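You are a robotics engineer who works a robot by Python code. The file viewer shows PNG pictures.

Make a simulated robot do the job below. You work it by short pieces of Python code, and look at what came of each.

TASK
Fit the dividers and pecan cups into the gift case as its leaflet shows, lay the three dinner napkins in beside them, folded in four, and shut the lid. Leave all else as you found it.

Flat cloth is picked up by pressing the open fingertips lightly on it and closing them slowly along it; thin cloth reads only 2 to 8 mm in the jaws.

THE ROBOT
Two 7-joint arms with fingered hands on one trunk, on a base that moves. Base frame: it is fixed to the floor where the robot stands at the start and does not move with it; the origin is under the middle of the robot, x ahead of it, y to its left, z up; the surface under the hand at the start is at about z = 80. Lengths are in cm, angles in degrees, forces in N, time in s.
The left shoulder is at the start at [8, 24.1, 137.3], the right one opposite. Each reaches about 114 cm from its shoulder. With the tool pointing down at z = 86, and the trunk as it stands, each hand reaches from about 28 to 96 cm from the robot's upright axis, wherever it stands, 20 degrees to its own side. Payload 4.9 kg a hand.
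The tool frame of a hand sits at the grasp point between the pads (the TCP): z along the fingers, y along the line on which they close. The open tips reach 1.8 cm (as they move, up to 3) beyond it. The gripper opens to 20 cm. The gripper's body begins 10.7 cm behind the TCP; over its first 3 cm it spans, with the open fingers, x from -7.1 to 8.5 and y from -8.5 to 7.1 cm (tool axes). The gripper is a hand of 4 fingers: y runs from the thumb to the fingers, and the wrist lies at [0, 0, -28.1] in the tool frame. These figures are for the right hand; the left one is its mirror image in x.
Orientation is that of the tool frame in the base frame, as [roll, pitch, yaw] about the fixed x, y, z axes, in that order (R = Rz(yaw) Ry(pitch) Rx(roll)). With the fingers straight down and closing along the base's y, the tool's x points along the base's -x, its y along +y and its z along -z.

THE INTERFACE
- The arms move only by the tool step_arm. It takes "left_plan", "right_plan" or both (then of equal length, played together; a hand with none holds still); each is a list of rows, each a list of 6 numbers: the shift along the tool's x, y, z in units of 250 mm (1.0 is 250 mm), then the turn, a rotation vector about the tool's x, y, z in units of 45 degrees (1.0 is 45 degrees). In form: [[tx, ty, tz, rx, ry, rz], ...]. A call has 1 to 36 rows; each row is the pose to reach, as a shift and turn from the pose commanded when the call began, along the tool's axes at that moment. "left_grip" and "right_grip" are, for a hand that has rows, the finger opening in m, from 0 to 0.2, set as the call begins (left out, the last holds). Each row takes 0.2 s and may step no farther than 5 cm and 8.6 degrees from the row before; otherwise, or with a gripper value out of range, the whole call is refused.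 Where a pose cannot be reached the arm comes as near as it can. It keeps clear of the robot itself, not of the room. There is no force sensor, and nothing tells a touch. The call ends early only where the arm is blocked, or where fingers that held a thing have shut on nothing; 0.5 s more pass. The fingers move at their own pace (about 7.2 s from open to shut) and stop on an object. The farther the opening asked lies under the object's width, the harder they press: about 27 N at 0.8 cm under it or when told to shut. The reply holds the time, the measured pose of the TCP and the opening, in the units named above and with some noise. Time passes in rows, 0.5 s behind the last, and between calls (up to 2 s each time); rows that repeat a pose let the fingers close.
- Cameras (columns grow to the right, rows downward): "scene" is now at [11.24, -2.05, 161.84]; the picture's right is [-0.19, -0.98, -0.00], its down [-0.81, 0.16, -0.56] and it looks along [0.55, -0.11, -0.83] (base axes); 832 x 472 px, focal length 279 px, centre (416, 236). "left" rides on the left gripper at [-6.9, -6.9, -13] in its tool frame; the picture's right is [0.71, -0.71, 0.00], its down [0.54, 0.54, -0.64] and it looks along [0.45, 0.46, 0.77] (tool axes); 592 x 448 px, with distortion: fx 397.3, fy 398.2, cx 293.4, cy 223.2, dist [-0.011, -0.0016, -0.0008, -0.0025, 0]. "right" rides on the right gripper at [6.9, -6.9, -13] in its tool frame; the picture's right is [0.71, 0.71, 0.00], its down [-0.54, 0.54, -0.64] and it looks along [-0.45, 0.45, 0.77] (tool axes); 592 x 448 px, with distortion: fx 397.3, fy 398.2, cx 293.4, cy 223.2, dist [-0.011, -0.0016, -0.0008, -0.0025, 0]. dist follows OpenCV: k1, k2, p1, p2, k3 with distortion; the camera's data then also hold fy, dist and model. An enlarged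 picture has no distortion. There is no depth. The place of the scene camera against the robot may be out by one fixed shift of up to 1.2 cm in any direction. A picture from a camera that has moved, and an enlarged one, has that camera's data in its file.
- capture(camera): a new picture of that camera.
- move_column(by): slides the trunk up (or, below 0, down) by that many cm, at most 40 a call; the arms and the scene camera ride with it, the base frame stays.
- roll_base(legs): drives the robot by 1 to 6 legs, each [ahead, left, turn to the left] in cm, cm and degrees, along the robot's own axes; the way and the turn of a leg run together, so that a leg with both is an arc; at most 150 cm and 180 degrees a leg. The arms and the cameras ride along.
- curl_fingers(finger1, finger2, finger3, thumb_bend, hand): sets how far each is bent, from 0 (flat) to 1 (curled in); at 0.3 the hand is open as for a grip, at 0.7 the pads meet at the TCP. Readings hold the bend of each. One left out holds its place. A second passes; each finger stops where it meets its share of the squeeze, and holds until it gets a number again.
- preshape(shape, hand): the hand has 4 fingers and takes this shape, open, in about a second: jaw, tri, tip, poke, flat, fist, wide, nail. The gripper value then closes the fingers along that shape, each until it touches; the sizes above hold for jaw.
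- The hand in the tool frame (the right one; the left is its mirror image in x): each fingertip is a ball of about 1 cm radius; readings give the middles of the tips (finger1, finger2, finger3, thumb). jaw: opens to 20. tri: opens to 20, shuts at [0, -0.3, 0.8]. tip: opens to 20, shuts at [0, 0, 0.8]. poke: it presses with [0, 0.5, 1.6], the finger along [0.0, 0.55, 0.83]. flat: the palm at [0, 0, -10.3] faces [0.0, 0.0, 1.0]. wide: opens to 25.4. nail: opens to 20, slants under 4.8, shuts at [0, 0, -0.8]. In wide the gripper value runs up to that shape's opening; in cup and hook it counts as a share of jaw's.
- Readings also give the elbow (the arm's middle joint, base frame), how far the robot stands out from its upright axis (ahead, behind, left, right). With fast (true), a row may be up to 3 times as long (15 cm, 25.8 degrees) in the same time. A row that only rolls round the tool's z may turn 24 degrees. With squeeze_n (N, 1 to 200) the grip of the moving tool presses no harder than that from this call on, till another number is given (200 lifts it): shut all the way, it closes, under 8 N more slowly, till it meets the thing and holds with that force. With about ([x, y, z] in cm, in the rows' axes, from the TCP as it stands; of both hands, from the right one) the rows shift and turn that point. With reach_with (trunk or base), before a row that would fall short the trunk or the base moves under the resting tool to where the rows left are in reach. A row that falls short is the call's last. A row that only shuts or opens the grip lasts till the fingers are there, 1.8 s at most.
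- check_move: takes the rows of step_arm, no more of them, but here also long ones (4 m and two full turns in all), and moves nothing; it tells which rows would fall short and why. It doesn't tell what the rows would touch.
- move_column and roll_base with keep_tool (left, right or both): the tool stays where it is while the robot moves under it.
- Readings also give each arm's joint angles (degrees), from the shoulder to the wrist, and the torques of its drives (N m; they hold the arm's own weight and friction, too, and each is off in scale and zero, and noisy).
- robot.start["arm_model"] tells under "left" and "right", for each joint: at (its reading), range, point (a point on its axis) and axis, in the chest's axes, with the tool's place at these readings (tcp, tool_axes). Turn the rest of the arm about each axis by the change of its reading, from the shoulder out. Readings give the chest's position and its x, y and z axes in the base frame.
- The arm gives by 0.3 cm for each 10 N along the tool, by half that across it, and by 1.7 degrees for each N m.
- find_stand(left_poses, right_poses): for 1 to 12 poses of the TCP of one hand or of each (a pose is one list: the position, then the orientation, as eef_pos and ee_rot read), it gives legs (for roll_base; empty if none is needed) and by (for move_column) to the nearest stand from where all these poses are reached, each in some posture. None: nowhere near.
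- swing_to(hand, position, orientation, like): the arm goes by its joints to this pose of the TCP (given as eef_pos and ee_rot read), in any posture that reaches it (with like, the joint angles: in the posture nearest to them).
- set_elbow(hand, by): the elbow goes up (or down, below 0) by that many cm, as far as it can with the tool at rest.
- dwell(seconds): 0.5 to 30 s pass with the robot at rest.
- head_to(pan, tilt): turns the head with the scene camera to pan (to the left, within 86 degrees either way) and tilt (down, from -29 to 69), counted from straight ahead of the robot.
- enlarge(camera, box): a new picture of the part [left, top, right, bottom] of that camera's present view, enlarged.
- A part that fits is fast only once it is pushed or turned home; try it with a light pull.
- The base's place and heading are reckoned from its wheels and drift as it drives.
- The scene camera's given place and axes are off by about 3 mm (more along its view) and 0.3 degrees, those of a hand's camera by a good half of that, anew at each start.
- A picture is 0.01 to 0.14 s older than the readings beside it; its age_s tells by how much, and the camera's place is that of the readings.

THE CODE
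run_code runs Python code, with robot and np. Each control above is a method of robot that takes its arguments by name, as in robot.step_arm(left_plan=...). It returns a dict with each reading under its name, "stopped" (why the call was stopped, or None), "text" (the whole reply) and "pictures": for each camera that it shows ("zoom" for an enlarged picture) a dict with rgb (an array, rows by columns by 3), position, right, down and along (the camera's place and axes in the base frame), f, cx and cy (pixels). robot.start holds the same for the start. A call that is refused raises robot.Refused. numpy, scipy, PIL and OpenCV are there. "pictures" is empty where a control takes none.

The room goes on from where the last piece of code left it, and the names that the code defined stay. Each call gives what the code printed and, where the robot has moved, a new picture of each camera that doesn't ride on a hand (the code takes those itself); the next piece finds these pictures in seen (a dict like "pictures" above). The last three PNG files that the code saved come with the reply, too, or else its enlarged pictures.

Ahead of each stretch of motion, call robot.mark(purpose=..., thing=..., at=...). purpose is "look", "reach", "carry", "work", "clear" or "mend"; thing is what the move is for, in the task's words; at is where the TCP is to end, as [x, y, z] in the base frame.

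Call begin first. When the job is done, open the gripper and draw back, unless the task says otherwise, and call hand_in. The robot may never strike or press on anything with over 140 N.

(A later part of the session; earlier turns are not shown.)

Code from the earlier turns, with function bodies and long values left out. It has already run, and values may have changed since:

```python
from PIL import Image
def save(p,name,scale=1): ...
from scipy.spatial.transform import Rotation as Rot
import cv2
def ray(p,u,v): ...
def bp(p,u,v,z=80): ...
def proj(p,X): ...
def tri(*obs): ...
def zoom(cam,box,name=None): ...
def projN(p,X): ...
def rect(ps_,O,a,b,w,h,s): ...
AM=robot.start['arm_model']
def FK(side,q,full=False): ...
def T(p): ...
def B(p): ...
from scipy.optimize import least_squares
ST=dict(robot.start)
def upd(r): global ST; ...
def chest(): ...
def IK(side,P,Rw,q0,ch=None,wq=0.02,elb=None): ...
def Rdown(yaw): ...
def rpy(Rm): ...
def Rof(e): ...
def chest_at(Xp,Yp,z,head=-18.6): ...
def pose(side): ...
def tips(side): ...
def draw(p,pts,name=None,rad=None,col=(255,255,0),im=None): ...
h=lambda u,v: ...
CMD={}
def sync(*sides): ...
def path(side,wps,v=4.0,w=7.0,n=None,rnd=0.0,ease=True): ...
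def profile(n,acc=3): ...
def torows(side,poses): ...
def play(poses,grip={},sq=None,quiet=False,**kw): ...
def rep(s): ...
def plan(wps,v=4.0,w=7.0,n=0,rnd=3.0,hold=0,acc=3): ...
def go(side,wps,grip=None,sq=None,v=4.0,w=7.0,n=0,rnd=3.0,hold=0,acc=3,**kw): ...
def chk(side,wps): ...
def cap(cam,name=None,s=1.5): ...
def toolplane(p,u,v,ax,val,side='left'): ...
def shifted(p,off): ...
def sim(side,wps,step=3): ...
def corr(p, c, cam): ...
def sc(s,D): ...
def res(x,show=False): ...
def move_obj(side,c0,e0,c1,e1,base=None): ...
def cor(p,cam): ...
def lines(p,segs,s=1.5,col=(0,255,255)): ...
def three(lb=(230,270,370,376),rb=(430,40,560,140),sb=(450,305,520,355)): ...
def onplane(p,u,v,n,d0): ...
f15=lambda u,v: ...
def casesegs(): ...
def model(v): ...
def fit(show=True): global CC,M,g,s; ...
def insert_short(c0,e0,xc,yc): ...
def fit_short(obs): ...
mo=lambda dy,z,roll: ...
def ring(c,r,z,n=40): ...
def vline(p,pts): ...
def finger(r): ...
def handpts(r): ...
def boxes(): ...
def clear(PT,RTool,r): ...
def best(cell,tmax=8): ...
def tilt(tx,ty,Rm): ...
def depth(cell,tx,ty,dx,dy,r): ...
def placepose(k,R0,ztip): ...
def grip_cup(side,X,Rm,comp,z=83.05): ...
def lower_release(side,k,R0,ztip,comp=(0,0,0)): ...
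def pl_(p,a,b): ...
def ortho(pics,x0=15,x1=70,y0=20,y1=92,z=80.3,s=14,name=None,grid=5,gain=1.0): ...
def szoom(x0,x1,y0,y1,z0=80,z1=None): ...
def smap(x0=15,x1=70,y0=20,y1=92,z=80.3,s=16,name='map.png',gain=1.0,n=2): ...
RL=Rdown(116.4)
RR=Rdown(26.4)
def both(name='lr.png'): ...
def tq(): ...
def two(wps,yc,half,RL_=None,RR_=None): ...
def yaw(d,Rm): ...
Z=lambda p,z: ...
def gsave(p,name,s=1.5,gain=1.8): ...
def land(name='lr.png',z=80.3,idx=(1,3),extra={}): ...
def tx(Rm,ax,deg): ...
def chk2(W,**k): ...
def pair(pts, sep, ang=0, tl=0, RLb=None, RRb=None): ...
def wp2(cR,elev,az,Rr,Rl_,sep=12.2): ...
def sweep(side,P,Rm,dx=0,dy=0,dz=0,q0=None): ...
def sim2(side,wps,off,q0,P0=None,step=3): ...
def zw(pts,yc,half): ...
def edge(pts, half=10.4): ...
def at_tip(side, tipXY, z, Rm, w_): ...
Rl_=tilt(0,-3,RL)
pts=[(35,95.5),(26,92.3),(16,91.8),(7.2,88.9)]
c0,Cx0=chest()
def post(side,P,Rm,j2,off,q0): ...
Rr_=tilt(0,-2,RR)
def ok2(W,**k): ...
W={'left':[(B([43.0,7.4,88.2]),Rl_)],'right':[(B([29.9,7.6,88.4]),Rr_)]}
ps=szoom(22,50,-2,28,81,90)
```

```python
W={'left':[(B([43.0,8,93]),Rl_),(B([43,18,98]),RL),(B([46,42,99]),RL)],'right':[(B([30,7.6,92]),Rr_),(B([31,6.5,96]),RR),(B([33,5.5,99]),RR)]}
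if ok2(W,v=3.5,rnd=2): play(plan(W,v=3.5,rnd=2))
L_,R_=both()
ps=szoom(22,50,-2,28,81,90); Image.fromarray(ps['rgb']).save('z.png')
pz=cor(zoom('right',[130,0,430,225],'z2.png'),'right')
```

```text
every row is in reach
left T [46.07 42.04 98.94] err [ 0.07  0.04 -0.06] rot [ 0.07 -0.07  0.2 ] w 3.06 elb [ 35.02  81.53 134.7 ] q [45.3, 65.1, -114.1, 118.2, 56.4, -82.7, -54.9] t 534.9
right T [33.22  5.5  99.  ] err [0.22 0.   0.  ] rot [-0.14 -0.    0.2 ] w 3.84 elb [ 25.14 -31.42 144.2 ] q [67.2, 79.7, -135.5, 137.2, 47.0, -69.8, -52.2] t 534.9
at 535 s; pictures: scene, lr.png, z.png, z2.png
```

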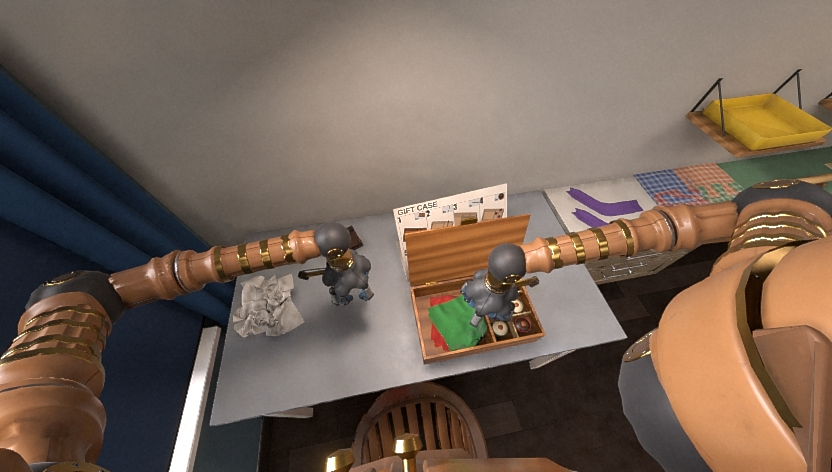

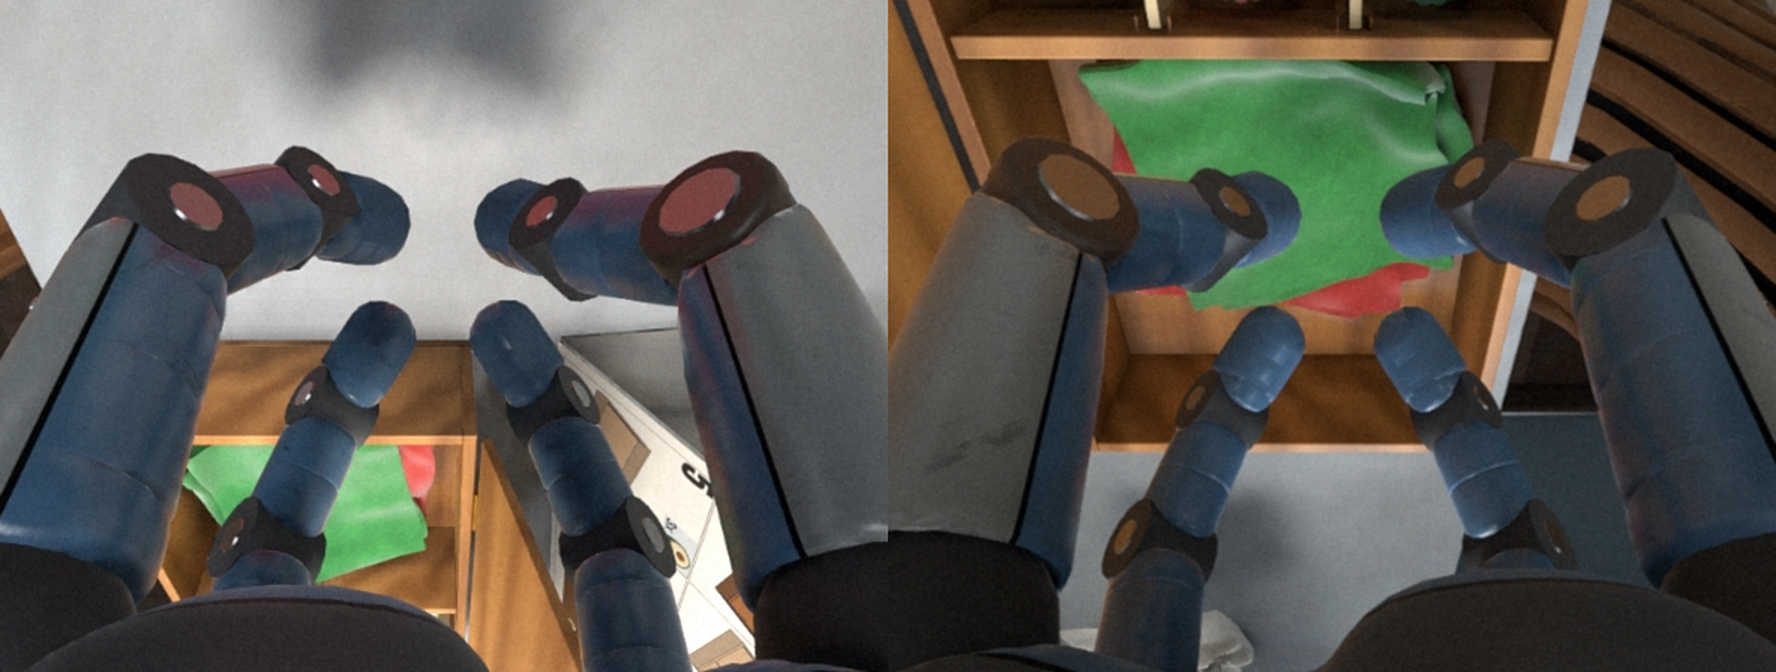

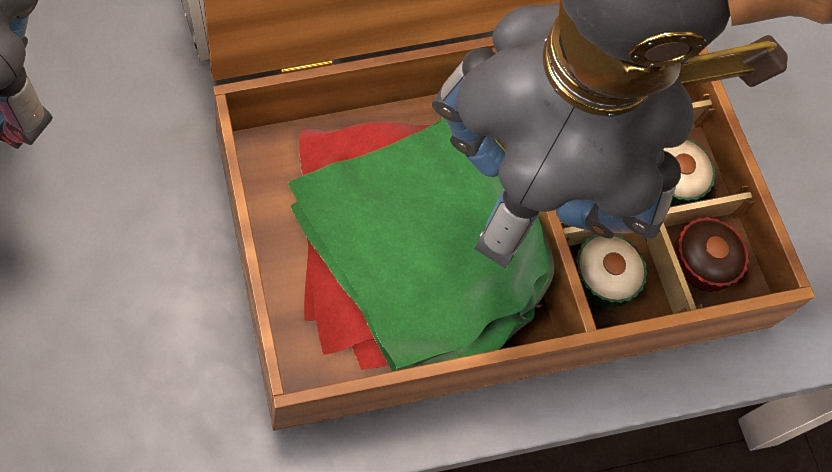

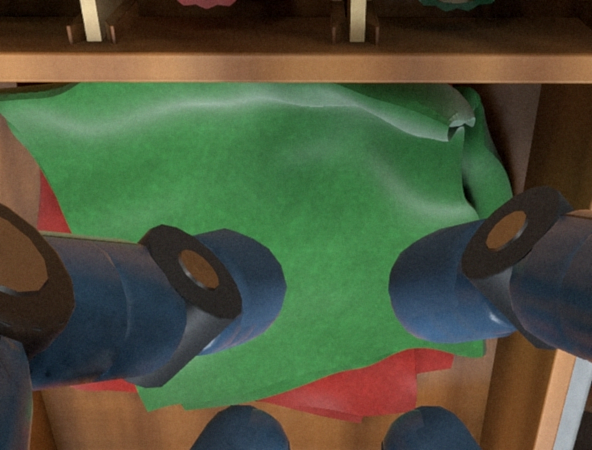

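```python
robot.mark(purpose='work',thing='green napkin',at=list(B([34,14.7,82.9])))
Rm6=yaw(-7,RR)
go('right',[(B([33.8,11.5,94]),RR),(B([34,12.5,88]),RR),(B([34,12.5,82.9]),RR)],v=2.5,rnd=1.5,acc=4)
go('right',[(B([34,12.6,82.8]),RR),(B([34.2,14.9,82.8]),Rm6)],v=0.6,w=3,acc=2,rnd=0.2)
robot.mark(purpose='clear',thing='green napkin',at=list(B([40,34,99])))
W={'right':[(B([34.2,14.9,90]),Rm6),(B([35,19,97]),RR),(B([40,37,98]),yaw(-20,RR))],'left':[(B([50,52,99]),RL),(B([56,60,97]),RL)]}
if ok2(W,v=3.5,rnd=1.5): play(plan(W,v=3.5,rnd=1.5))
L_,R_=both()
ps=szoom(22,50,-2,28,81,90); Image.fromarray(ps['rgb']).save('z.png')
ortho([ps],22,50,-2,28,81.8,24,'m.png',gain=1.3);
```

```text
right T [34.08 12.55 82.98] err [0.08 0.05 0.08] rot [-0.07  0.21  0.3 ] w 3.84 elb [ 28.27 -23.19 131.5 ] q [57.3, 62.4, -141.4, 116.1, 37.4, -65.3, -50.0] t 537.5
right T [34.3  14.88 82.92] err [ 0.1  -0.02  0.12] rot [-0.19  0.24  0.2 ] w 3.78 elb [ 27.7 -21.8 129.3] q [57.1, 59.0, -139.1, 115.3, 37.1, -68.7, -44.1] t 539.4
every row is in reach
right T [40.04 37.02 97.95] err [ 0.04  0.02 -0.05] rot [0.09 0.04 0.2 ] w 3.78 elb [ 37.87  -4.67 126.7 ] q [27.3, 52.1, -106.0, 114.3, 49.2, -92.9, -23.2] t 543.3
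left T [55.92 60.06 96.96] err [-0.08  0.06 -0.04] rot [ 0.07 -0.07  0.2 ] w 3.06 elb [ 29.47  89.26 139.  ] q [58.1, 71.2, -114.1, 105.0, 64.2, -73.0, -80.6] t 543.3
at 543 s; pictures: scene, lr.png, z.png, m.png
```

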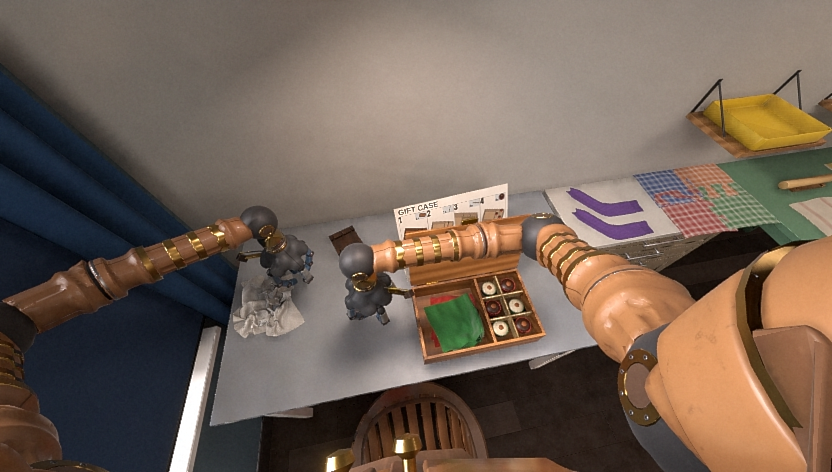

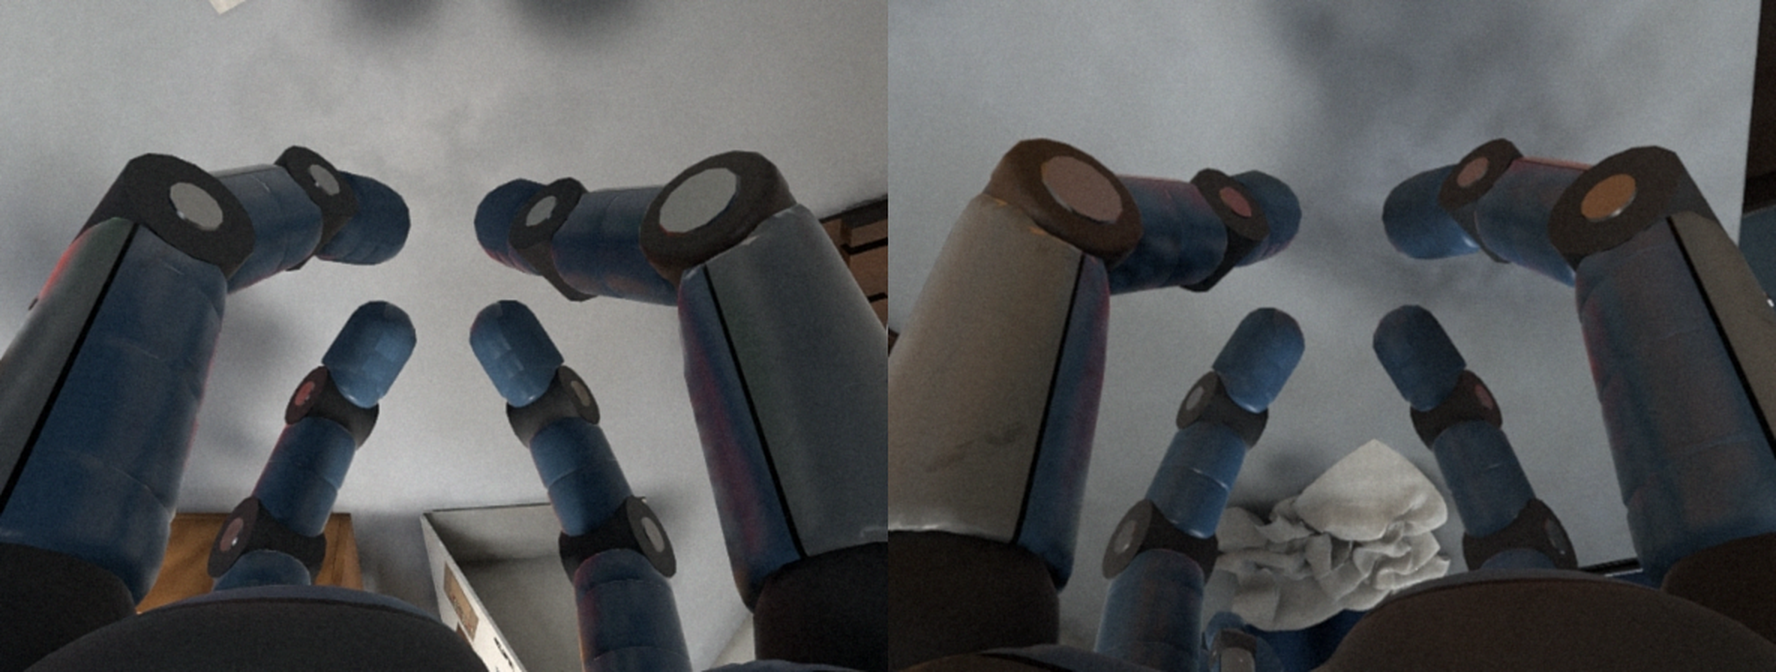

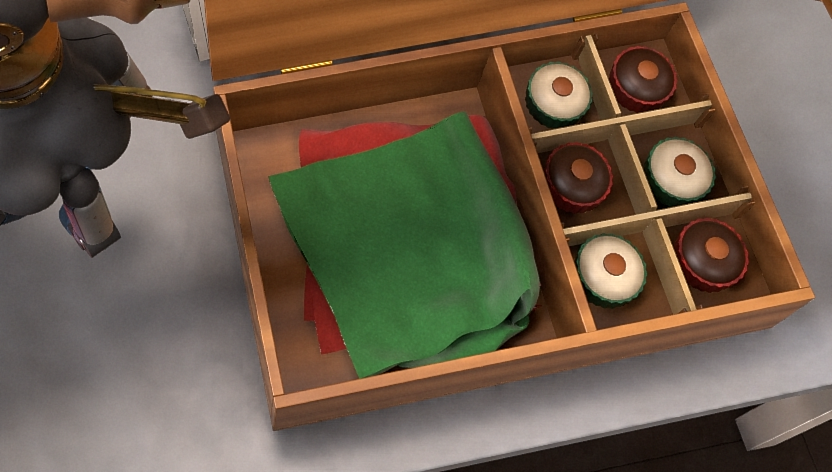

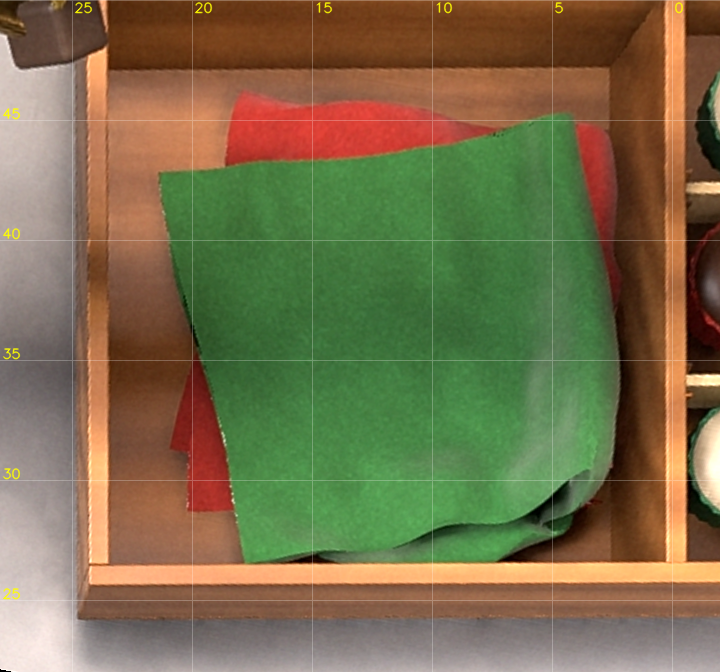

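```python
ps=szoom(42,68,60,90,80,84); Image.fromarray(ps['rgb']).save('z.png')
pz=cor(zoom('right',[210,280,390,425]),'right'); Image.fromarray(np.clip(cv2.resize(pz['rgb'],None,fx=1.6,fy=1.6,interpolation=cv2.INTER_CUBIC)*1.5,0,255).astype(np.uint8)).save('z2.png')
smap(38,72,58,92,80.3,24,'m.png',1.1);
```

```text
at 543 s; pictures: z.png, z2.png, m.png
```

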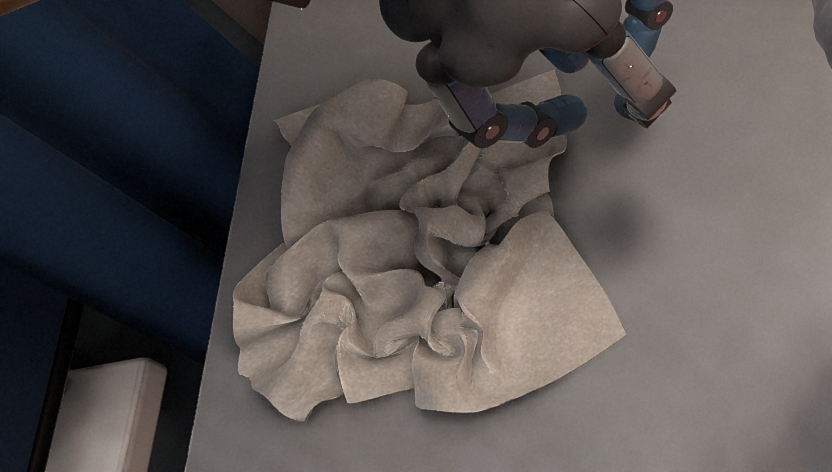

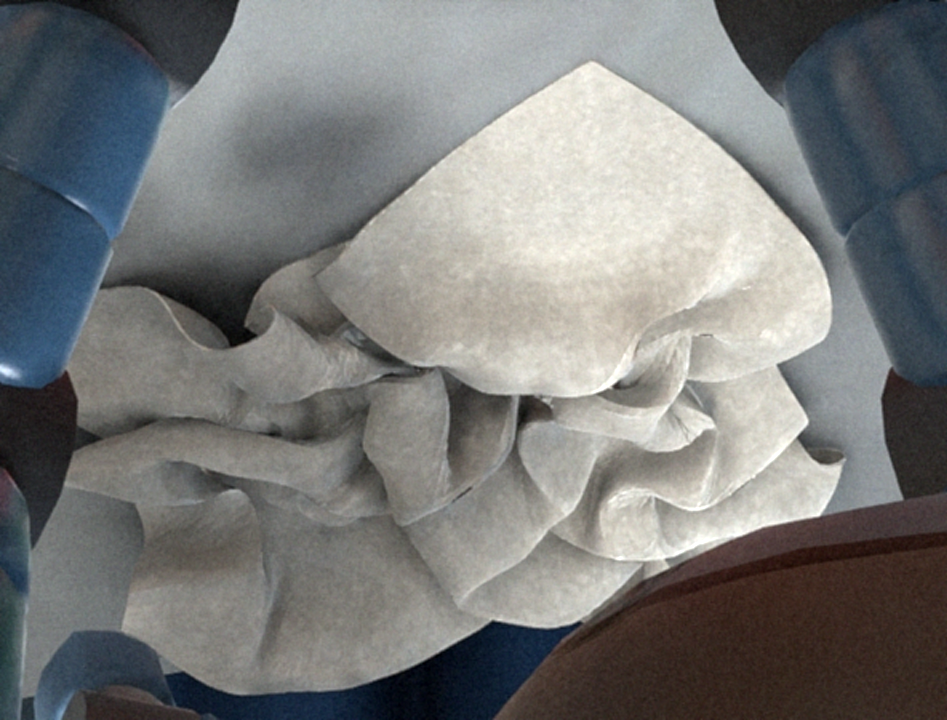

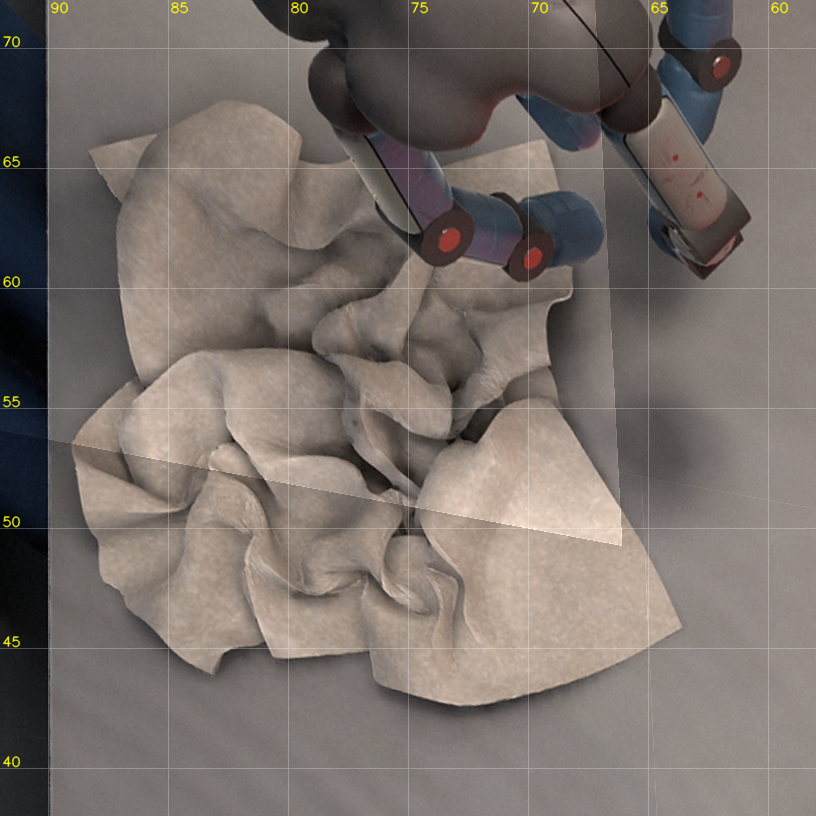

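```python
robot.mark(purpose='reach',thing='white napkin',at=list(B([43.3,66.5,82])))
def dip(Rm,d,deg):
    dB=B([d[0],d[1],0]); dB/=np.linalg.norm(dB); k_=np.cross([0,0,1.],dB)
    return Rot.from_rotvec(k_*np.radians(deg)).as_matrix()@Rm
uR=np.array([np.cos(np.radians(27)),np.sin(np.radians(27))]); vR=np.array([-uR[1],uR[0]])
uL=-np.array([np.cos(np.radians(7)),np.sin(np.radians(7))]); vL=np.array([uL[1],-uL[0]])
print(uR,vR,uL,vL)
CR=np.array([45.8,63.6]); CL=np.array([66.1,69.3])
gR=CR-0.95*uR+3.75*vR; gL=CL-1.15*uL+3.75*vL
RwR=yaw(27-90,RR); RwL=yaw(7,RL); RwL2=dip(RwL,uL-vL,8)
upd(robot.move_column(by=-7)); sync('left','right')
W={'left':[(Z(gL+[-2,-3],90),RwL),(Z(gL,87),RwL2)],'right':[(Z(gR+[-1,-8],90),RwR),(Z(gR,86),RwR)]}
sim('left',W['left']); sim('right',W['right'])
if ok2(W,v=3): play(plan(W,v=3,acc=3),{'left':5.5,'right':5.5})
L_,R_=land(idx=(0,1,2,3))
```

```text
[0.89 0.45] [-0.45  0.89] [-0.99 -0.12] [-0.12  0.99]
0 [56.32 60.51 90.05] [  57.   72. -114.  104.   65.  -73.  -81.] 0.0 elb [ 30.13  89.59 132.01]
3 [61.89 66.87 89.98] [  57.   72. -111.   93.   70.  -71.  -89.] 0.0 elb [ 30.44  89.67 132.67]
6 [66.51 72.77 87.35] [  55.   72. -112.   84.   65.  -67.  -90.] 0.0 elb [ 31.41  88.65 132.16]
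7 [66.78 73.16 87.  ] [  55.   71. -112.   84.   64.  -67.  -89.] 0.0 elb [ 31.47  88.55 132.05]
0 [40.07 37.56 90.95] [  27.   52. -105.  113.   49.  -93.  -23.] 0.0 elb [ 37.9   -3.91 119.65]
3 [40.86 45.16 90.6 ] [ 15.  48. -96. 104.  48. -95.  -8.] 0.0 elb [ 38.19   3.74 117.89]
6 [41.88 54.93 90.11] [ -2.  47. -84.  90.  47. -94.  10.] 0.0 elb [ 38.18  13.6  118.11]
9 [42.97 64.29 87.1 ] [-19.  51. -77.  70.  49. -86.  14.] 0.0 elb [ 37.    23.58 120.46]
11 [43.25 66.51 86.  ] [-24.  52. -76.  63.  50. -84.  13.] 0.0 elb [ 36.25  26.26 121.26]
every row is in reach
left T [66.71 73.21 86.91] err [-0.07  0.05 -0.09] rot [0.12 0.16 0.1 ] w 5.34 elb [ 30.98  88.19 132.3 ] q [55.7, 71.4, -112.2, 84.4, 63.2, -67.2, -89.1] t 547.9
right T [43.35 66.47 85.92] err [ 0.1  -0.04 -0.08] rot [-0.22  0.28 -0.1 ] w 5.4 elb [ 35.72  25.84 120.9 ] q [-24.3, 51.3, -74.0, 62.9, 48.9, -84.6, 12.2] t 547.9
at 548 s; pictures: scene, lr.png
```

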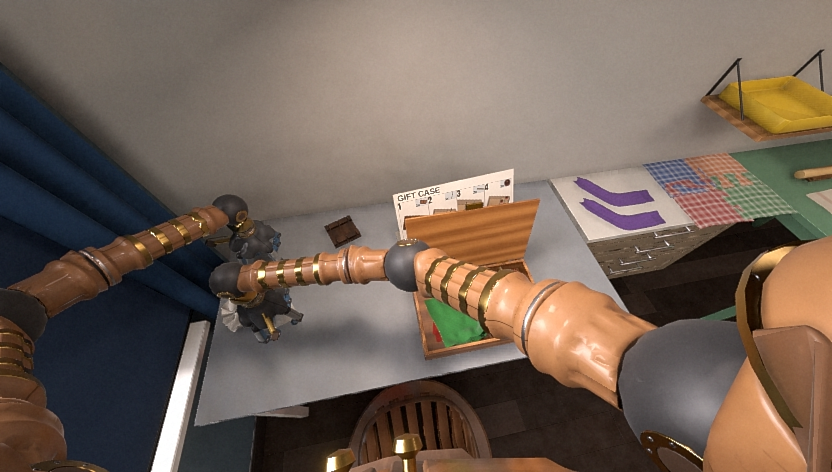

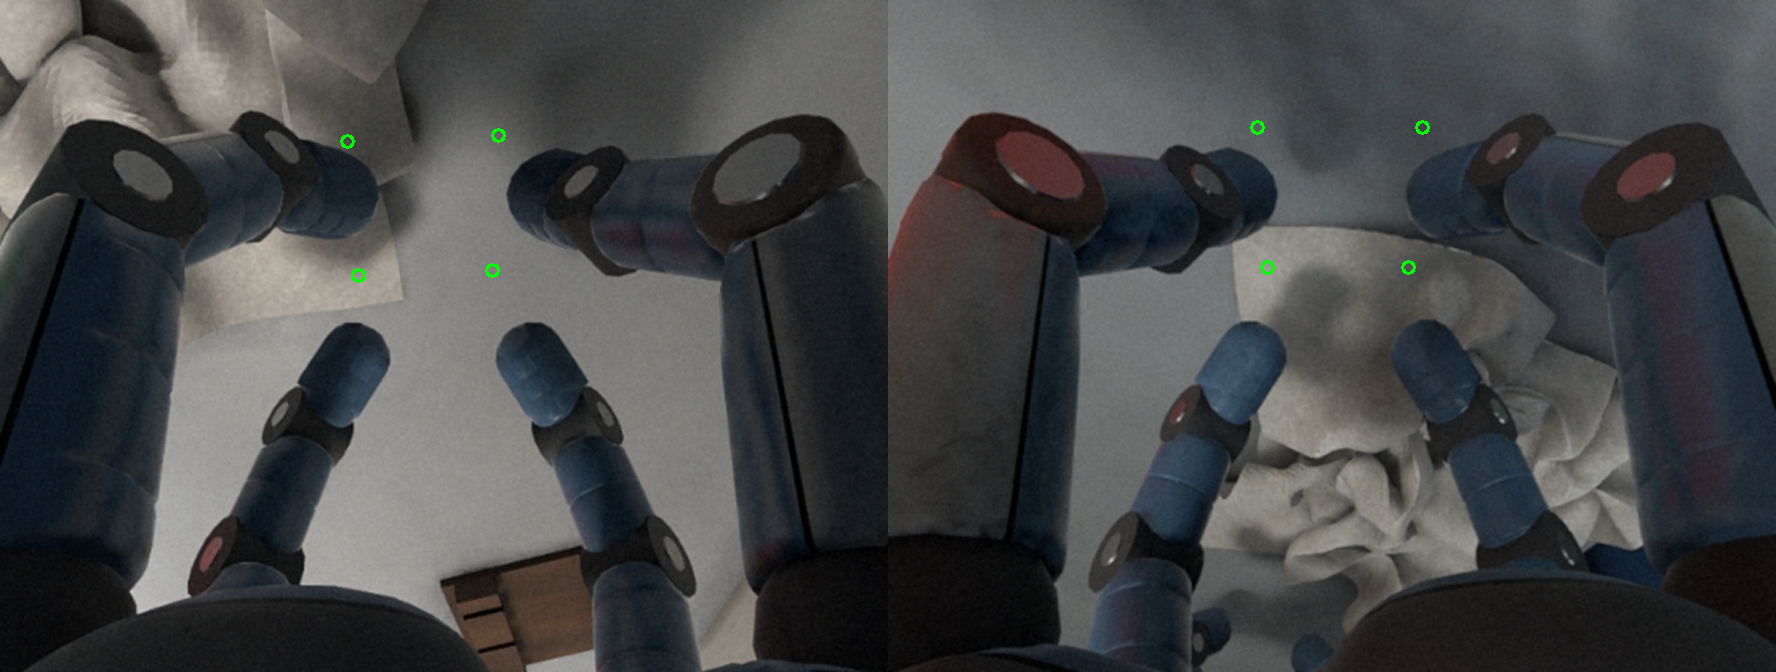

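```python
robot.mark(purpose='work',thing='white napkin',at=list(B([67.5,67,82])))
Rd=dip(RwL,uL+vL,4)
def fing(tipXY,z,Rm,d,w_=5.5):
    # TCP for the finger that lies in table direction d
    dB=B([d[0],d[1],0]); r_=1+w_/2
    offs=[Rm@np.array(o) for o in ([r_,0,.8],[-r_,0,.8],[0,r_,.8],[0,-r_,.8])]
    off=max(offs,key=lambda o:o@dB); return (B([tipXY[0],tipXY[1],z])-off,Rm)
t0=CL+1.6*uL+1.4*vL
go('left',[fing(t0,83.5,Rd,uL+vL),fing(t0,81.02,Rd,uL+vL)],v=1.8,acc=2,rnd=0.6)
t1=t0-6*vL
go('left',[fing(t1,81.05,Rd,uL+vL)],v=1.0,acc=2)
gL=CL-6*vL-1.15*uL+3.75*vL
go('left',[fing(t1,83,Rd,uL+vL),(Z(gL,85),RwL)],v=1.8,acc=2,rnd=0.6)
L_,R_=land(idx=(0,1,2,3))
```

```text
left T [67.18 68.31 82.13] err [-0.06  0.08  0.05] rot [0.4  0.19 0.31] w 5.37 elb [ 31.63  85.35 128.4 ] q [52.7, 65.6, -110.0, 76.5, 68.9, -62.8, -95.8] t 549.6
left T [68.   62.43 82.17] err [0.02 0.16 0.06] rot [0.67 0.37 0.22] w 5.37 elb [ 34.07  82.79 128.  ] q [47.7, 65.2, -109.4, 77.1, 67.7, -63.8, -90.0] t 551.9
left T [67.47 67.25 84.87] err [-0.04  0.05 -0.13] rot [-0.1  0.2  0.2] w 5.37 elb [ 33.59  84.85 130.2 ] q [50.1, 68.4, -109.2, 77.4, 71.5, -67.7, -93.8] t 553.4
at 553 s; pictures: scene, lr.png
```

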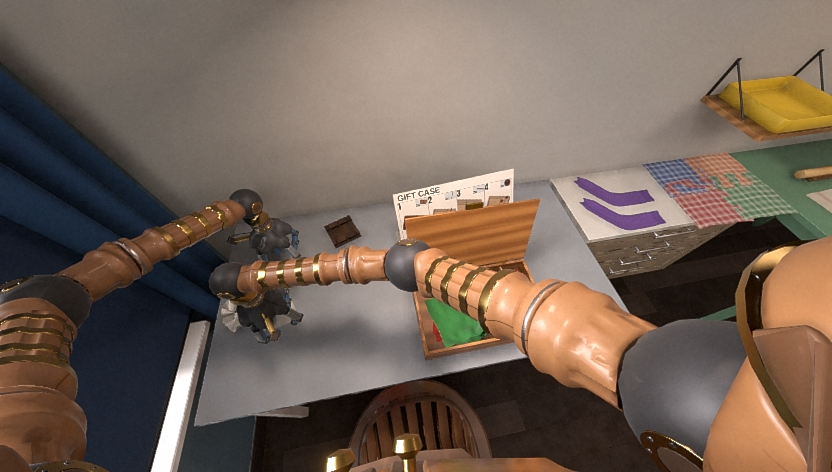

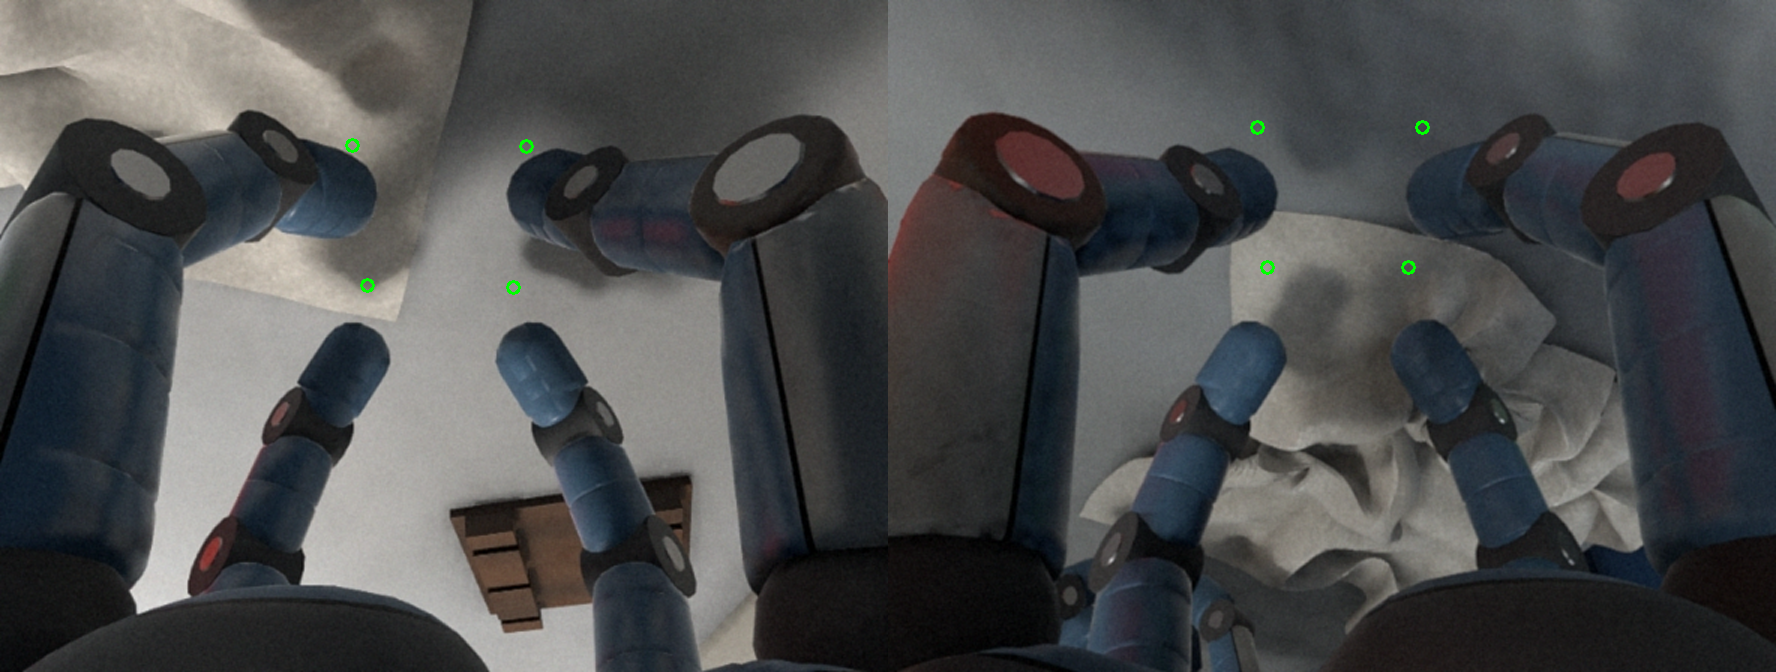

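```python
q_=lambda p,u_,v_:T(bp(p,*f15(u_,v_),80.2))[:2]
CL=q_(L_,397,321); sL=q_(L_,441,150)-CL; hL=q_(L_,200,280)-CL
a1=q_(R_,1285,212); a2=q_(R_,1420,232); b1=q_(R_,1231,250); b2=q_(R_,1230,320)
t_=np.linalg.solve(np.array([a2-a1,b1-b2]).T,b1-a1); CR=a1+t_[0]*(a2-a1); sR=a2-a1; hR=b2-b1
an=lambda x:round(float(np.degrees(np.arctan2(x[1],x[0]))),1)
print(CL,an(sL),an(hL),CR,an(sR),an(hR))
aL=an(sL)-90; aR=(an(sR)-90+an(hR))/2
uR=np.array([np.cos(np.radians(aR)),np.sin(np.radians(aR))]); vR=np.array([-uR[1],uR[0]])
uL=-np.array([np.cos(np.radians(aL)),np.sin(np.radians(aL))]); vL=np.array([uL[1],-uL[0]])
gR=CR-0.85*uR+3.8*vR; gL=CL-0.9*uL+3.8*vL
RwR=yaw(aR-90,RR); RwL=yaw(aL,RL); print(aL,aR,gL,gR)
RpL=dip(RwL,uL,1.0); RpR=dip(RwR,uR,1.0)
play(plan({'left':[(Z(gL,83.3),RpL),(Z(gL,81.62),RpL)],'right':[(Z(gR,83.3),RpR),(Z(gR,81.62),RpR)]},v=1.1,w=5,acc=2,rnd=0.3))
L_,R_=both('lr0.png')
pl=[];pr=[]
for i in range(11):
    f_=min(1,(i+1)/9.8)
    pl.append((Z(gL+(uL+0.5*vL)*1.85*f_,81.68),RpL)); pr.append((Z(gR+(uR+0.5*vR)*1.85*f_,81.68),RpR))
play({'left':pl,'right':pr},{'left':0,'right':0},sq=14)
gL2=gL+(uL+0.5*vL)*1.85; gR2=gR+(uR+0.5*vR)*1.85
robot.mark(purpose='work',thing='white napkin',at=list(B([51,70,112])))
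play(plan({'left':[(Z(gL2,87),RwL)],'right':[(Z(gR2,87),RwR)]},v=1.2,acc=2))
L_,R_=both()
```

```text
[66.36 62.81] 83.3 172.3 [30.62 91.29] 110.4 67.9
-6.700000000000003 44.150000000000006 [67.69 66.48] [27.37 93.42]
left T [67.61 66.69 83.59] err [-0.08  0.21  1.97] rot [0.12 0.5  2.9 ] w 5.37 elb [ 33.91  84.21 129.8 ] q [49.1, 67.8, -110.3, 76.4, 70.8, -65.9, -104.0] t 557.9
right T [35.35 80.36 84.35] err [  7.99 -13.06   2.73] rot [-0.03 -0.41 -8.45] w 5.4 elb [ 20.61  45.34 129.8 ] q [-62.3, 63.2, -58.1, 10.5, 54.3, -69.5, -8.2] t 557.9
left T [67.27 66.96 83.64] err [ 1.3  -0.65  1.96] rot [0.12 0.5  2.9 ] w 2.58 elb [ 33.59  84.53 129.9 ] q [49.8, 67.9, -110.5, 77.1, 70.6, -65.9, -103.9] t 558.8
right T [35.33 80.45 84.47] err [  7.28 -14.92   2.79] rot [-0.03 -0.41 -8.45] w 2.7 elb [ 20.61  45.34 129.8 ] q [-62.3, 63.2, -58.1, 10.7, 54.3, -69.6, -8.1] t 558.8
left T [67.3  66.92 88.98] err [ 1.33 -0.7   1.98] rot [0.18 0.41 2.9 ] w 0.0 elb [ 33.84  85.99 133.  ] q [50.8, 72.0, -109.0, 82.0, 73.4, -69.9, -102.1] t 561.5
right T [35.18 80.09 90.  ] err [  7.13 -15.29   3.  ] rot [ 0.39 -0.14 -8.55] w 0.0 elb [ 28.63  39.39 127.2 ] q [-47.7, 60.1, -67.1, 41.2, 53.5, -80.6, 5.7] t 561.5
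at 561 s; pictures: scene, lr0.png, lr.png
```

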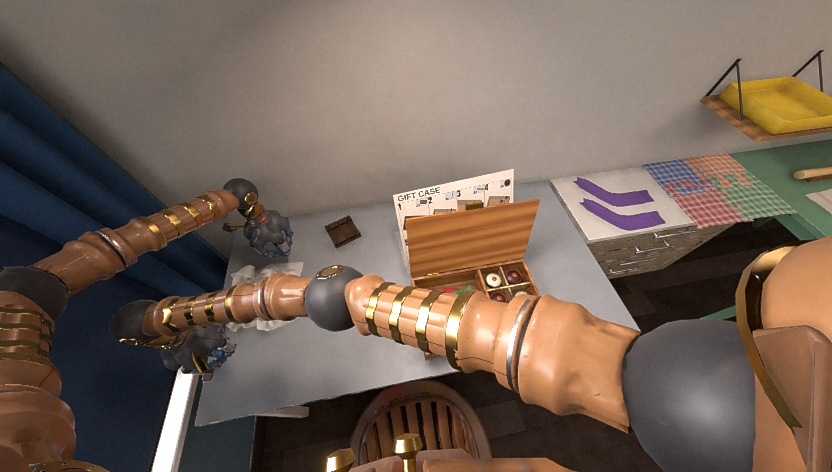

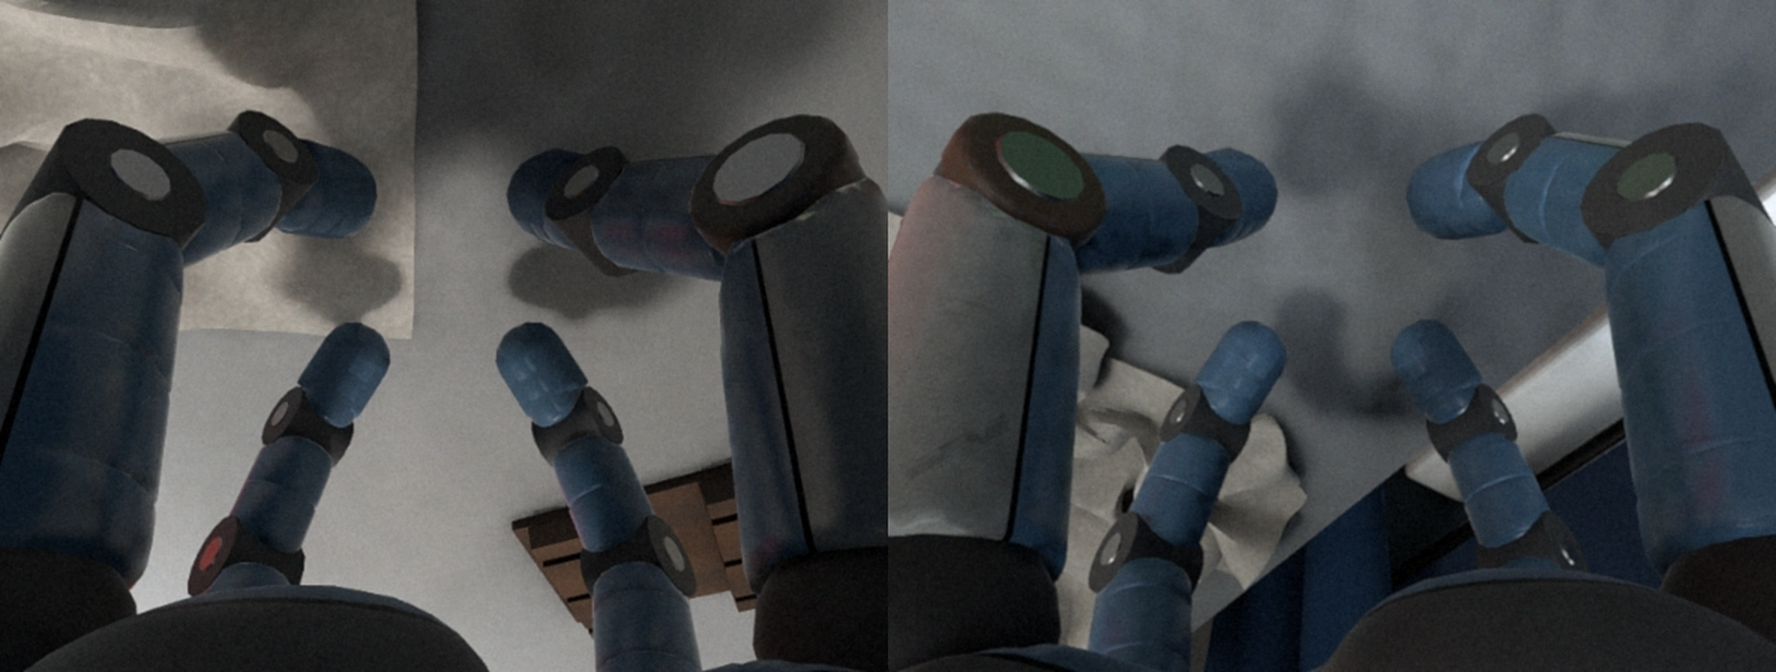

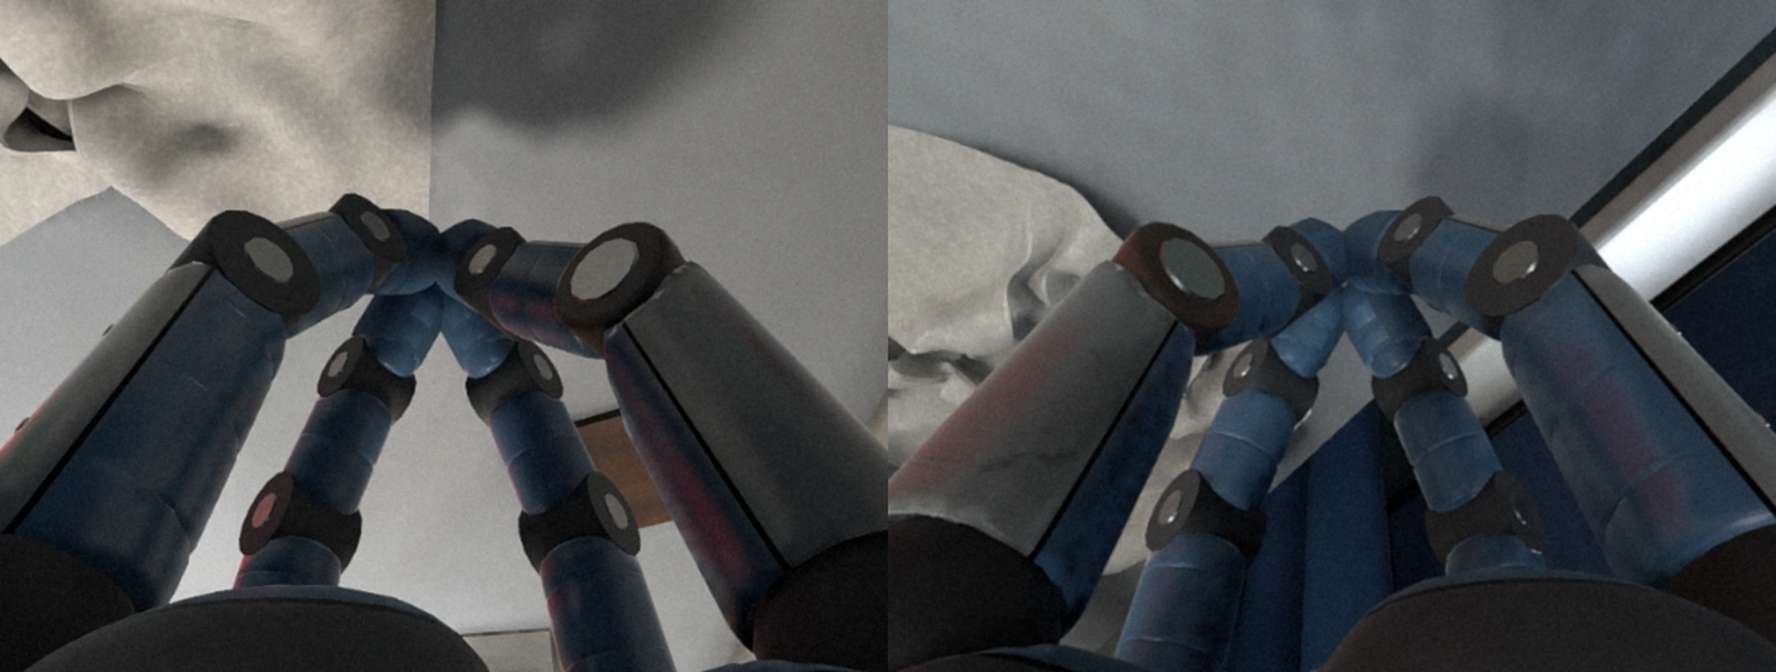

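```python
sync('left','right')
_play0=play
def play(poses,grip={},sq=None,quiet=False,**kw):
    r=_play0(poses,grip,sq,quiet,**kw)
    for s in poses:
        if np.linalg.norm(pose(s)[0]-CMD[s][0])>1.0:
            print('FELL SHORT',s,r['text'][:200]); sync(*poses.keys()); raise RuntimeError('short')
    return r
robot.mark(purpose='mend',thing='white napkin',at=list(B([42.7,66.2,85])))
aR=24; uR=np.array([np.cos(np.radians(aR)),np.sin(np.radians(aR))]); vR=np.array([-uR[1],uR[0]])
CR=np.array([45.2,63.3]); gR=CR-0.85*uR+3.8*vR; RwR=yaw(aR-90,RR)
W={'left':[(Z(gL,87),RwL),(Z(gL,85),RwL)],'right':[(Z(gR+[-2,2],88),RwR),(Z(gR,85),RwR)]}
if ok2(W): play(plan(W,v=2,acc=3,n=10),{'left':5.5,'right':5.5})
L_,R_=land(idx=(0,1,2,3))
```

```text
every row is in reach
left T [67.72 66.46 84.93] err [ 0.02 -0.02 -0.07] rot [-0.28  0.03  0.1 ] w 5.64 elb [ 34.13  84.5  130.6 ] q [49.2, 68.7, -109.7, 77.3, 72.0, -67.0, -106.9] t 564.5
right T [42.9  66.37 85.04] err [ 0.02 -0.06  0.04] rot [-0.16 -0.15  0.2 ] w 5.52 elb [ 34.9   25.78 119.9 ] q [-24.8, 49.4, -72.0, 62.9, 46.0, -84.8, 14.5] t 564.5
at 565 s; pictures: scene, lr.png
```

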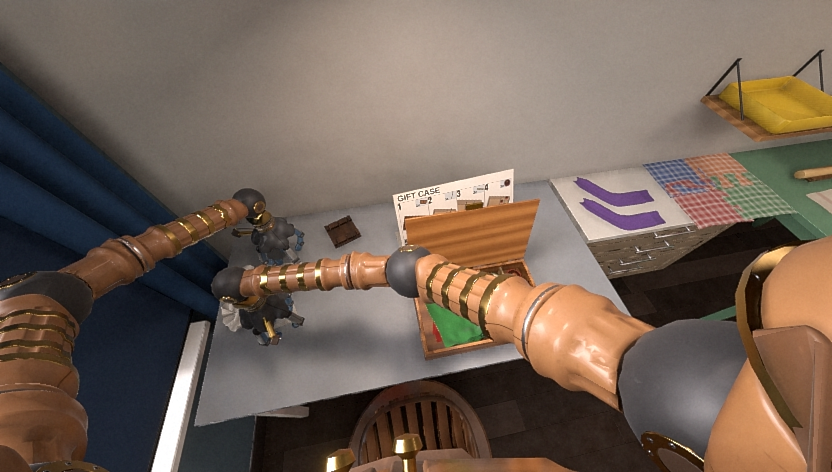

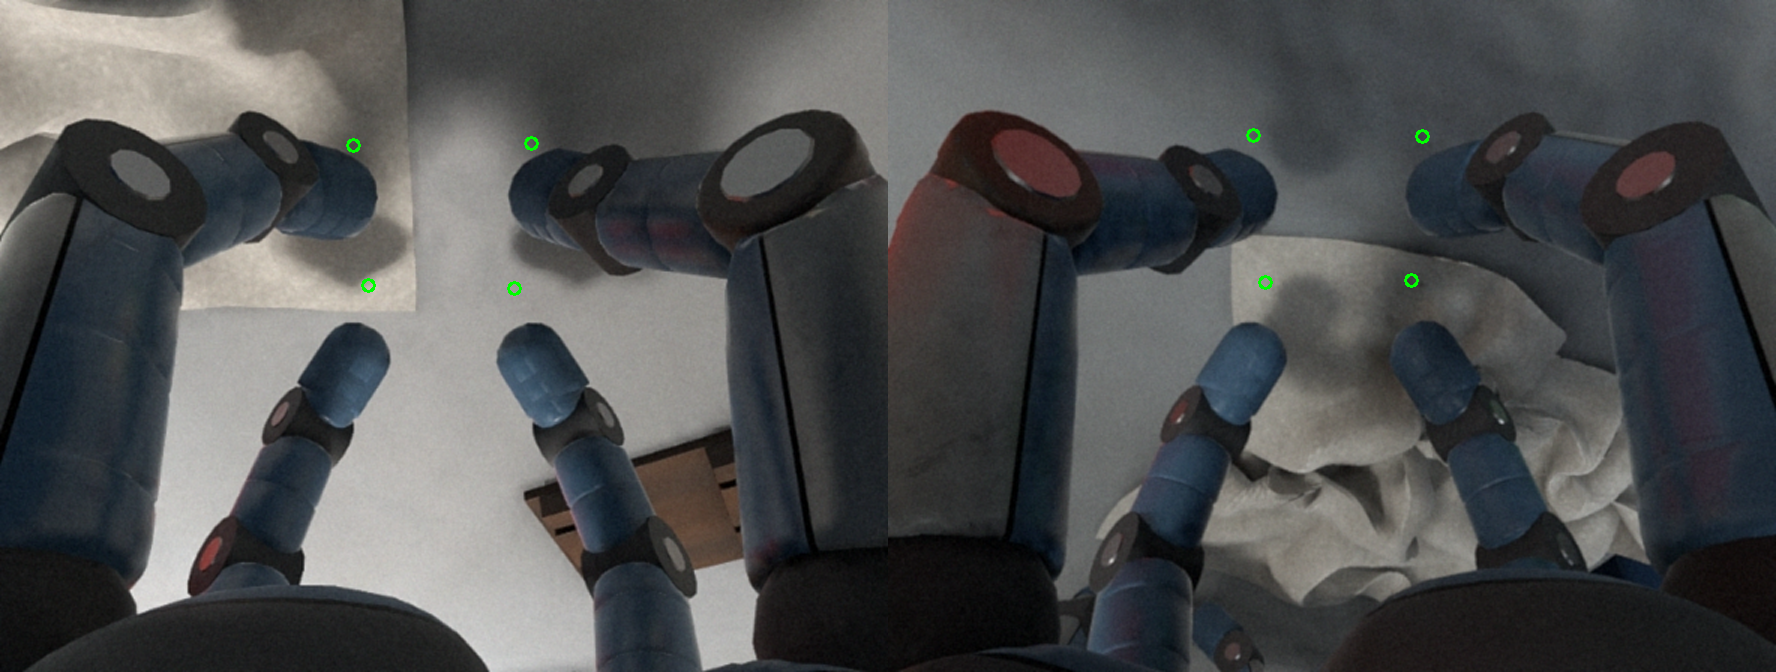

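```python
robot.mark(purpose='reach',thing='white napkin',at=list(Z(gL,81.7)))
RpL=dip(RwL,uL,1.0); RpR=dip(RwR,uR,1.0)
play(plan({'left':[(Z(gL,81.65),RpL)],'right':[(Z(gR,81.62),RpR)]},v=1.1,w=5,acc=2))
pl=[];pr=[]
for i in range(11):
    f_=min(1,(i+1)/9.8)
    pl.append((Z(gL+(uL+0.5*vL)*1.85*f_,81.7),RpL)); pr.append((Z(gR+(uR+0.5*vR)*1.85*f_,81.68),RpR))
play({'left':pl,'right':pr},{'left':0,'right':0},sq=14)
print(ST['left_fingertips'],ST['right_fingertips'])
gL2=gL+(uL+0.5*vL)*1.85; gR2=gR+(uR+0.5*vR)*1.85
robot.mark(purpose='work',thing='white napkin',at=list(B([51,70,112])))
play(plan({'left':[(Z(gL2,87.5),RwL)],'right':[(Z(gR2,87.5),RwR)]},v=1.2,acc=2))
L_,R_=both()
```

```text
left T [67.69 66.45 81.94] err [-0.   -0.03  0.29] rot [-0.03  0.37  0.1 ] w 5.64 elb [ 34.29  83.39 129.2 ] q [48.1, 66.9, -111.2, 73.9, 71.1, -64.0, -107.6] t 566.2
right T [42.96 66.37 82.02] err [ 0.09 -0.06  0.4 ] rot [-0.14 -0.38 -0.1 ] w 5.58 elb [ 33.76  26.98 119.6 ] q [-27.4, 48.8, -71.1, 56.7, 46.4, -81.5, 12.3] t 566.2
left T [66.2  67.44 82.29] err [ 0.23 -0.18  0.59] rot [-0.33 -0.38  0.11] w 0.0 elb [ 32.67  85.06 129.2 ] q [51.3, 67.1, -112.0, 77.5, 69.8, -63.6, -107.0] t 568.9
right T [44.13 67.93 82.42] err [-0.06 -0.09  0.74] rot [ 0.   -0.01  0.  ] w 0.0 elb [ 33.53  29.22 121.  ] q [-30.9, 51.0, -69.1, 50.6, 48.3, -79.8, 9.7] t 568.9
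[[-1.24, -0.12, 0.89], [0.11, 1.1, 0.97], [0.9, -0.06, 1.22], [0.03, -0.91, 0.98]] [[0.89, -0.13, 1.32], [0.03, 0.91, 1.08], [-0.97, 0.01, 1.02], [-0.03, -0.98, 1.24]]
left T [65.99 67.6  87.48] err [ 0.02 -0.02 -0.02] rot [-0.08 -0.06  0.1 ] w 0.0 elb [ 32.51  86.8  132.1 ] q [52.9, 70.9, -110.2, 83.3, 71.8, -68.6, -104.9] t 571.0
right T [44.17 67.96 87.59] err [-0.02 -0.06  0.09] rot [-0.   0.  -0.1] w 0.0 elb [ 35.56  27.27 121.8 ] q [-26.5, 52.3, -71.0, 60.7, 48.4, -85.5, 14.1] t 571.0
at 571 s; pictures: scene, lr.png
```

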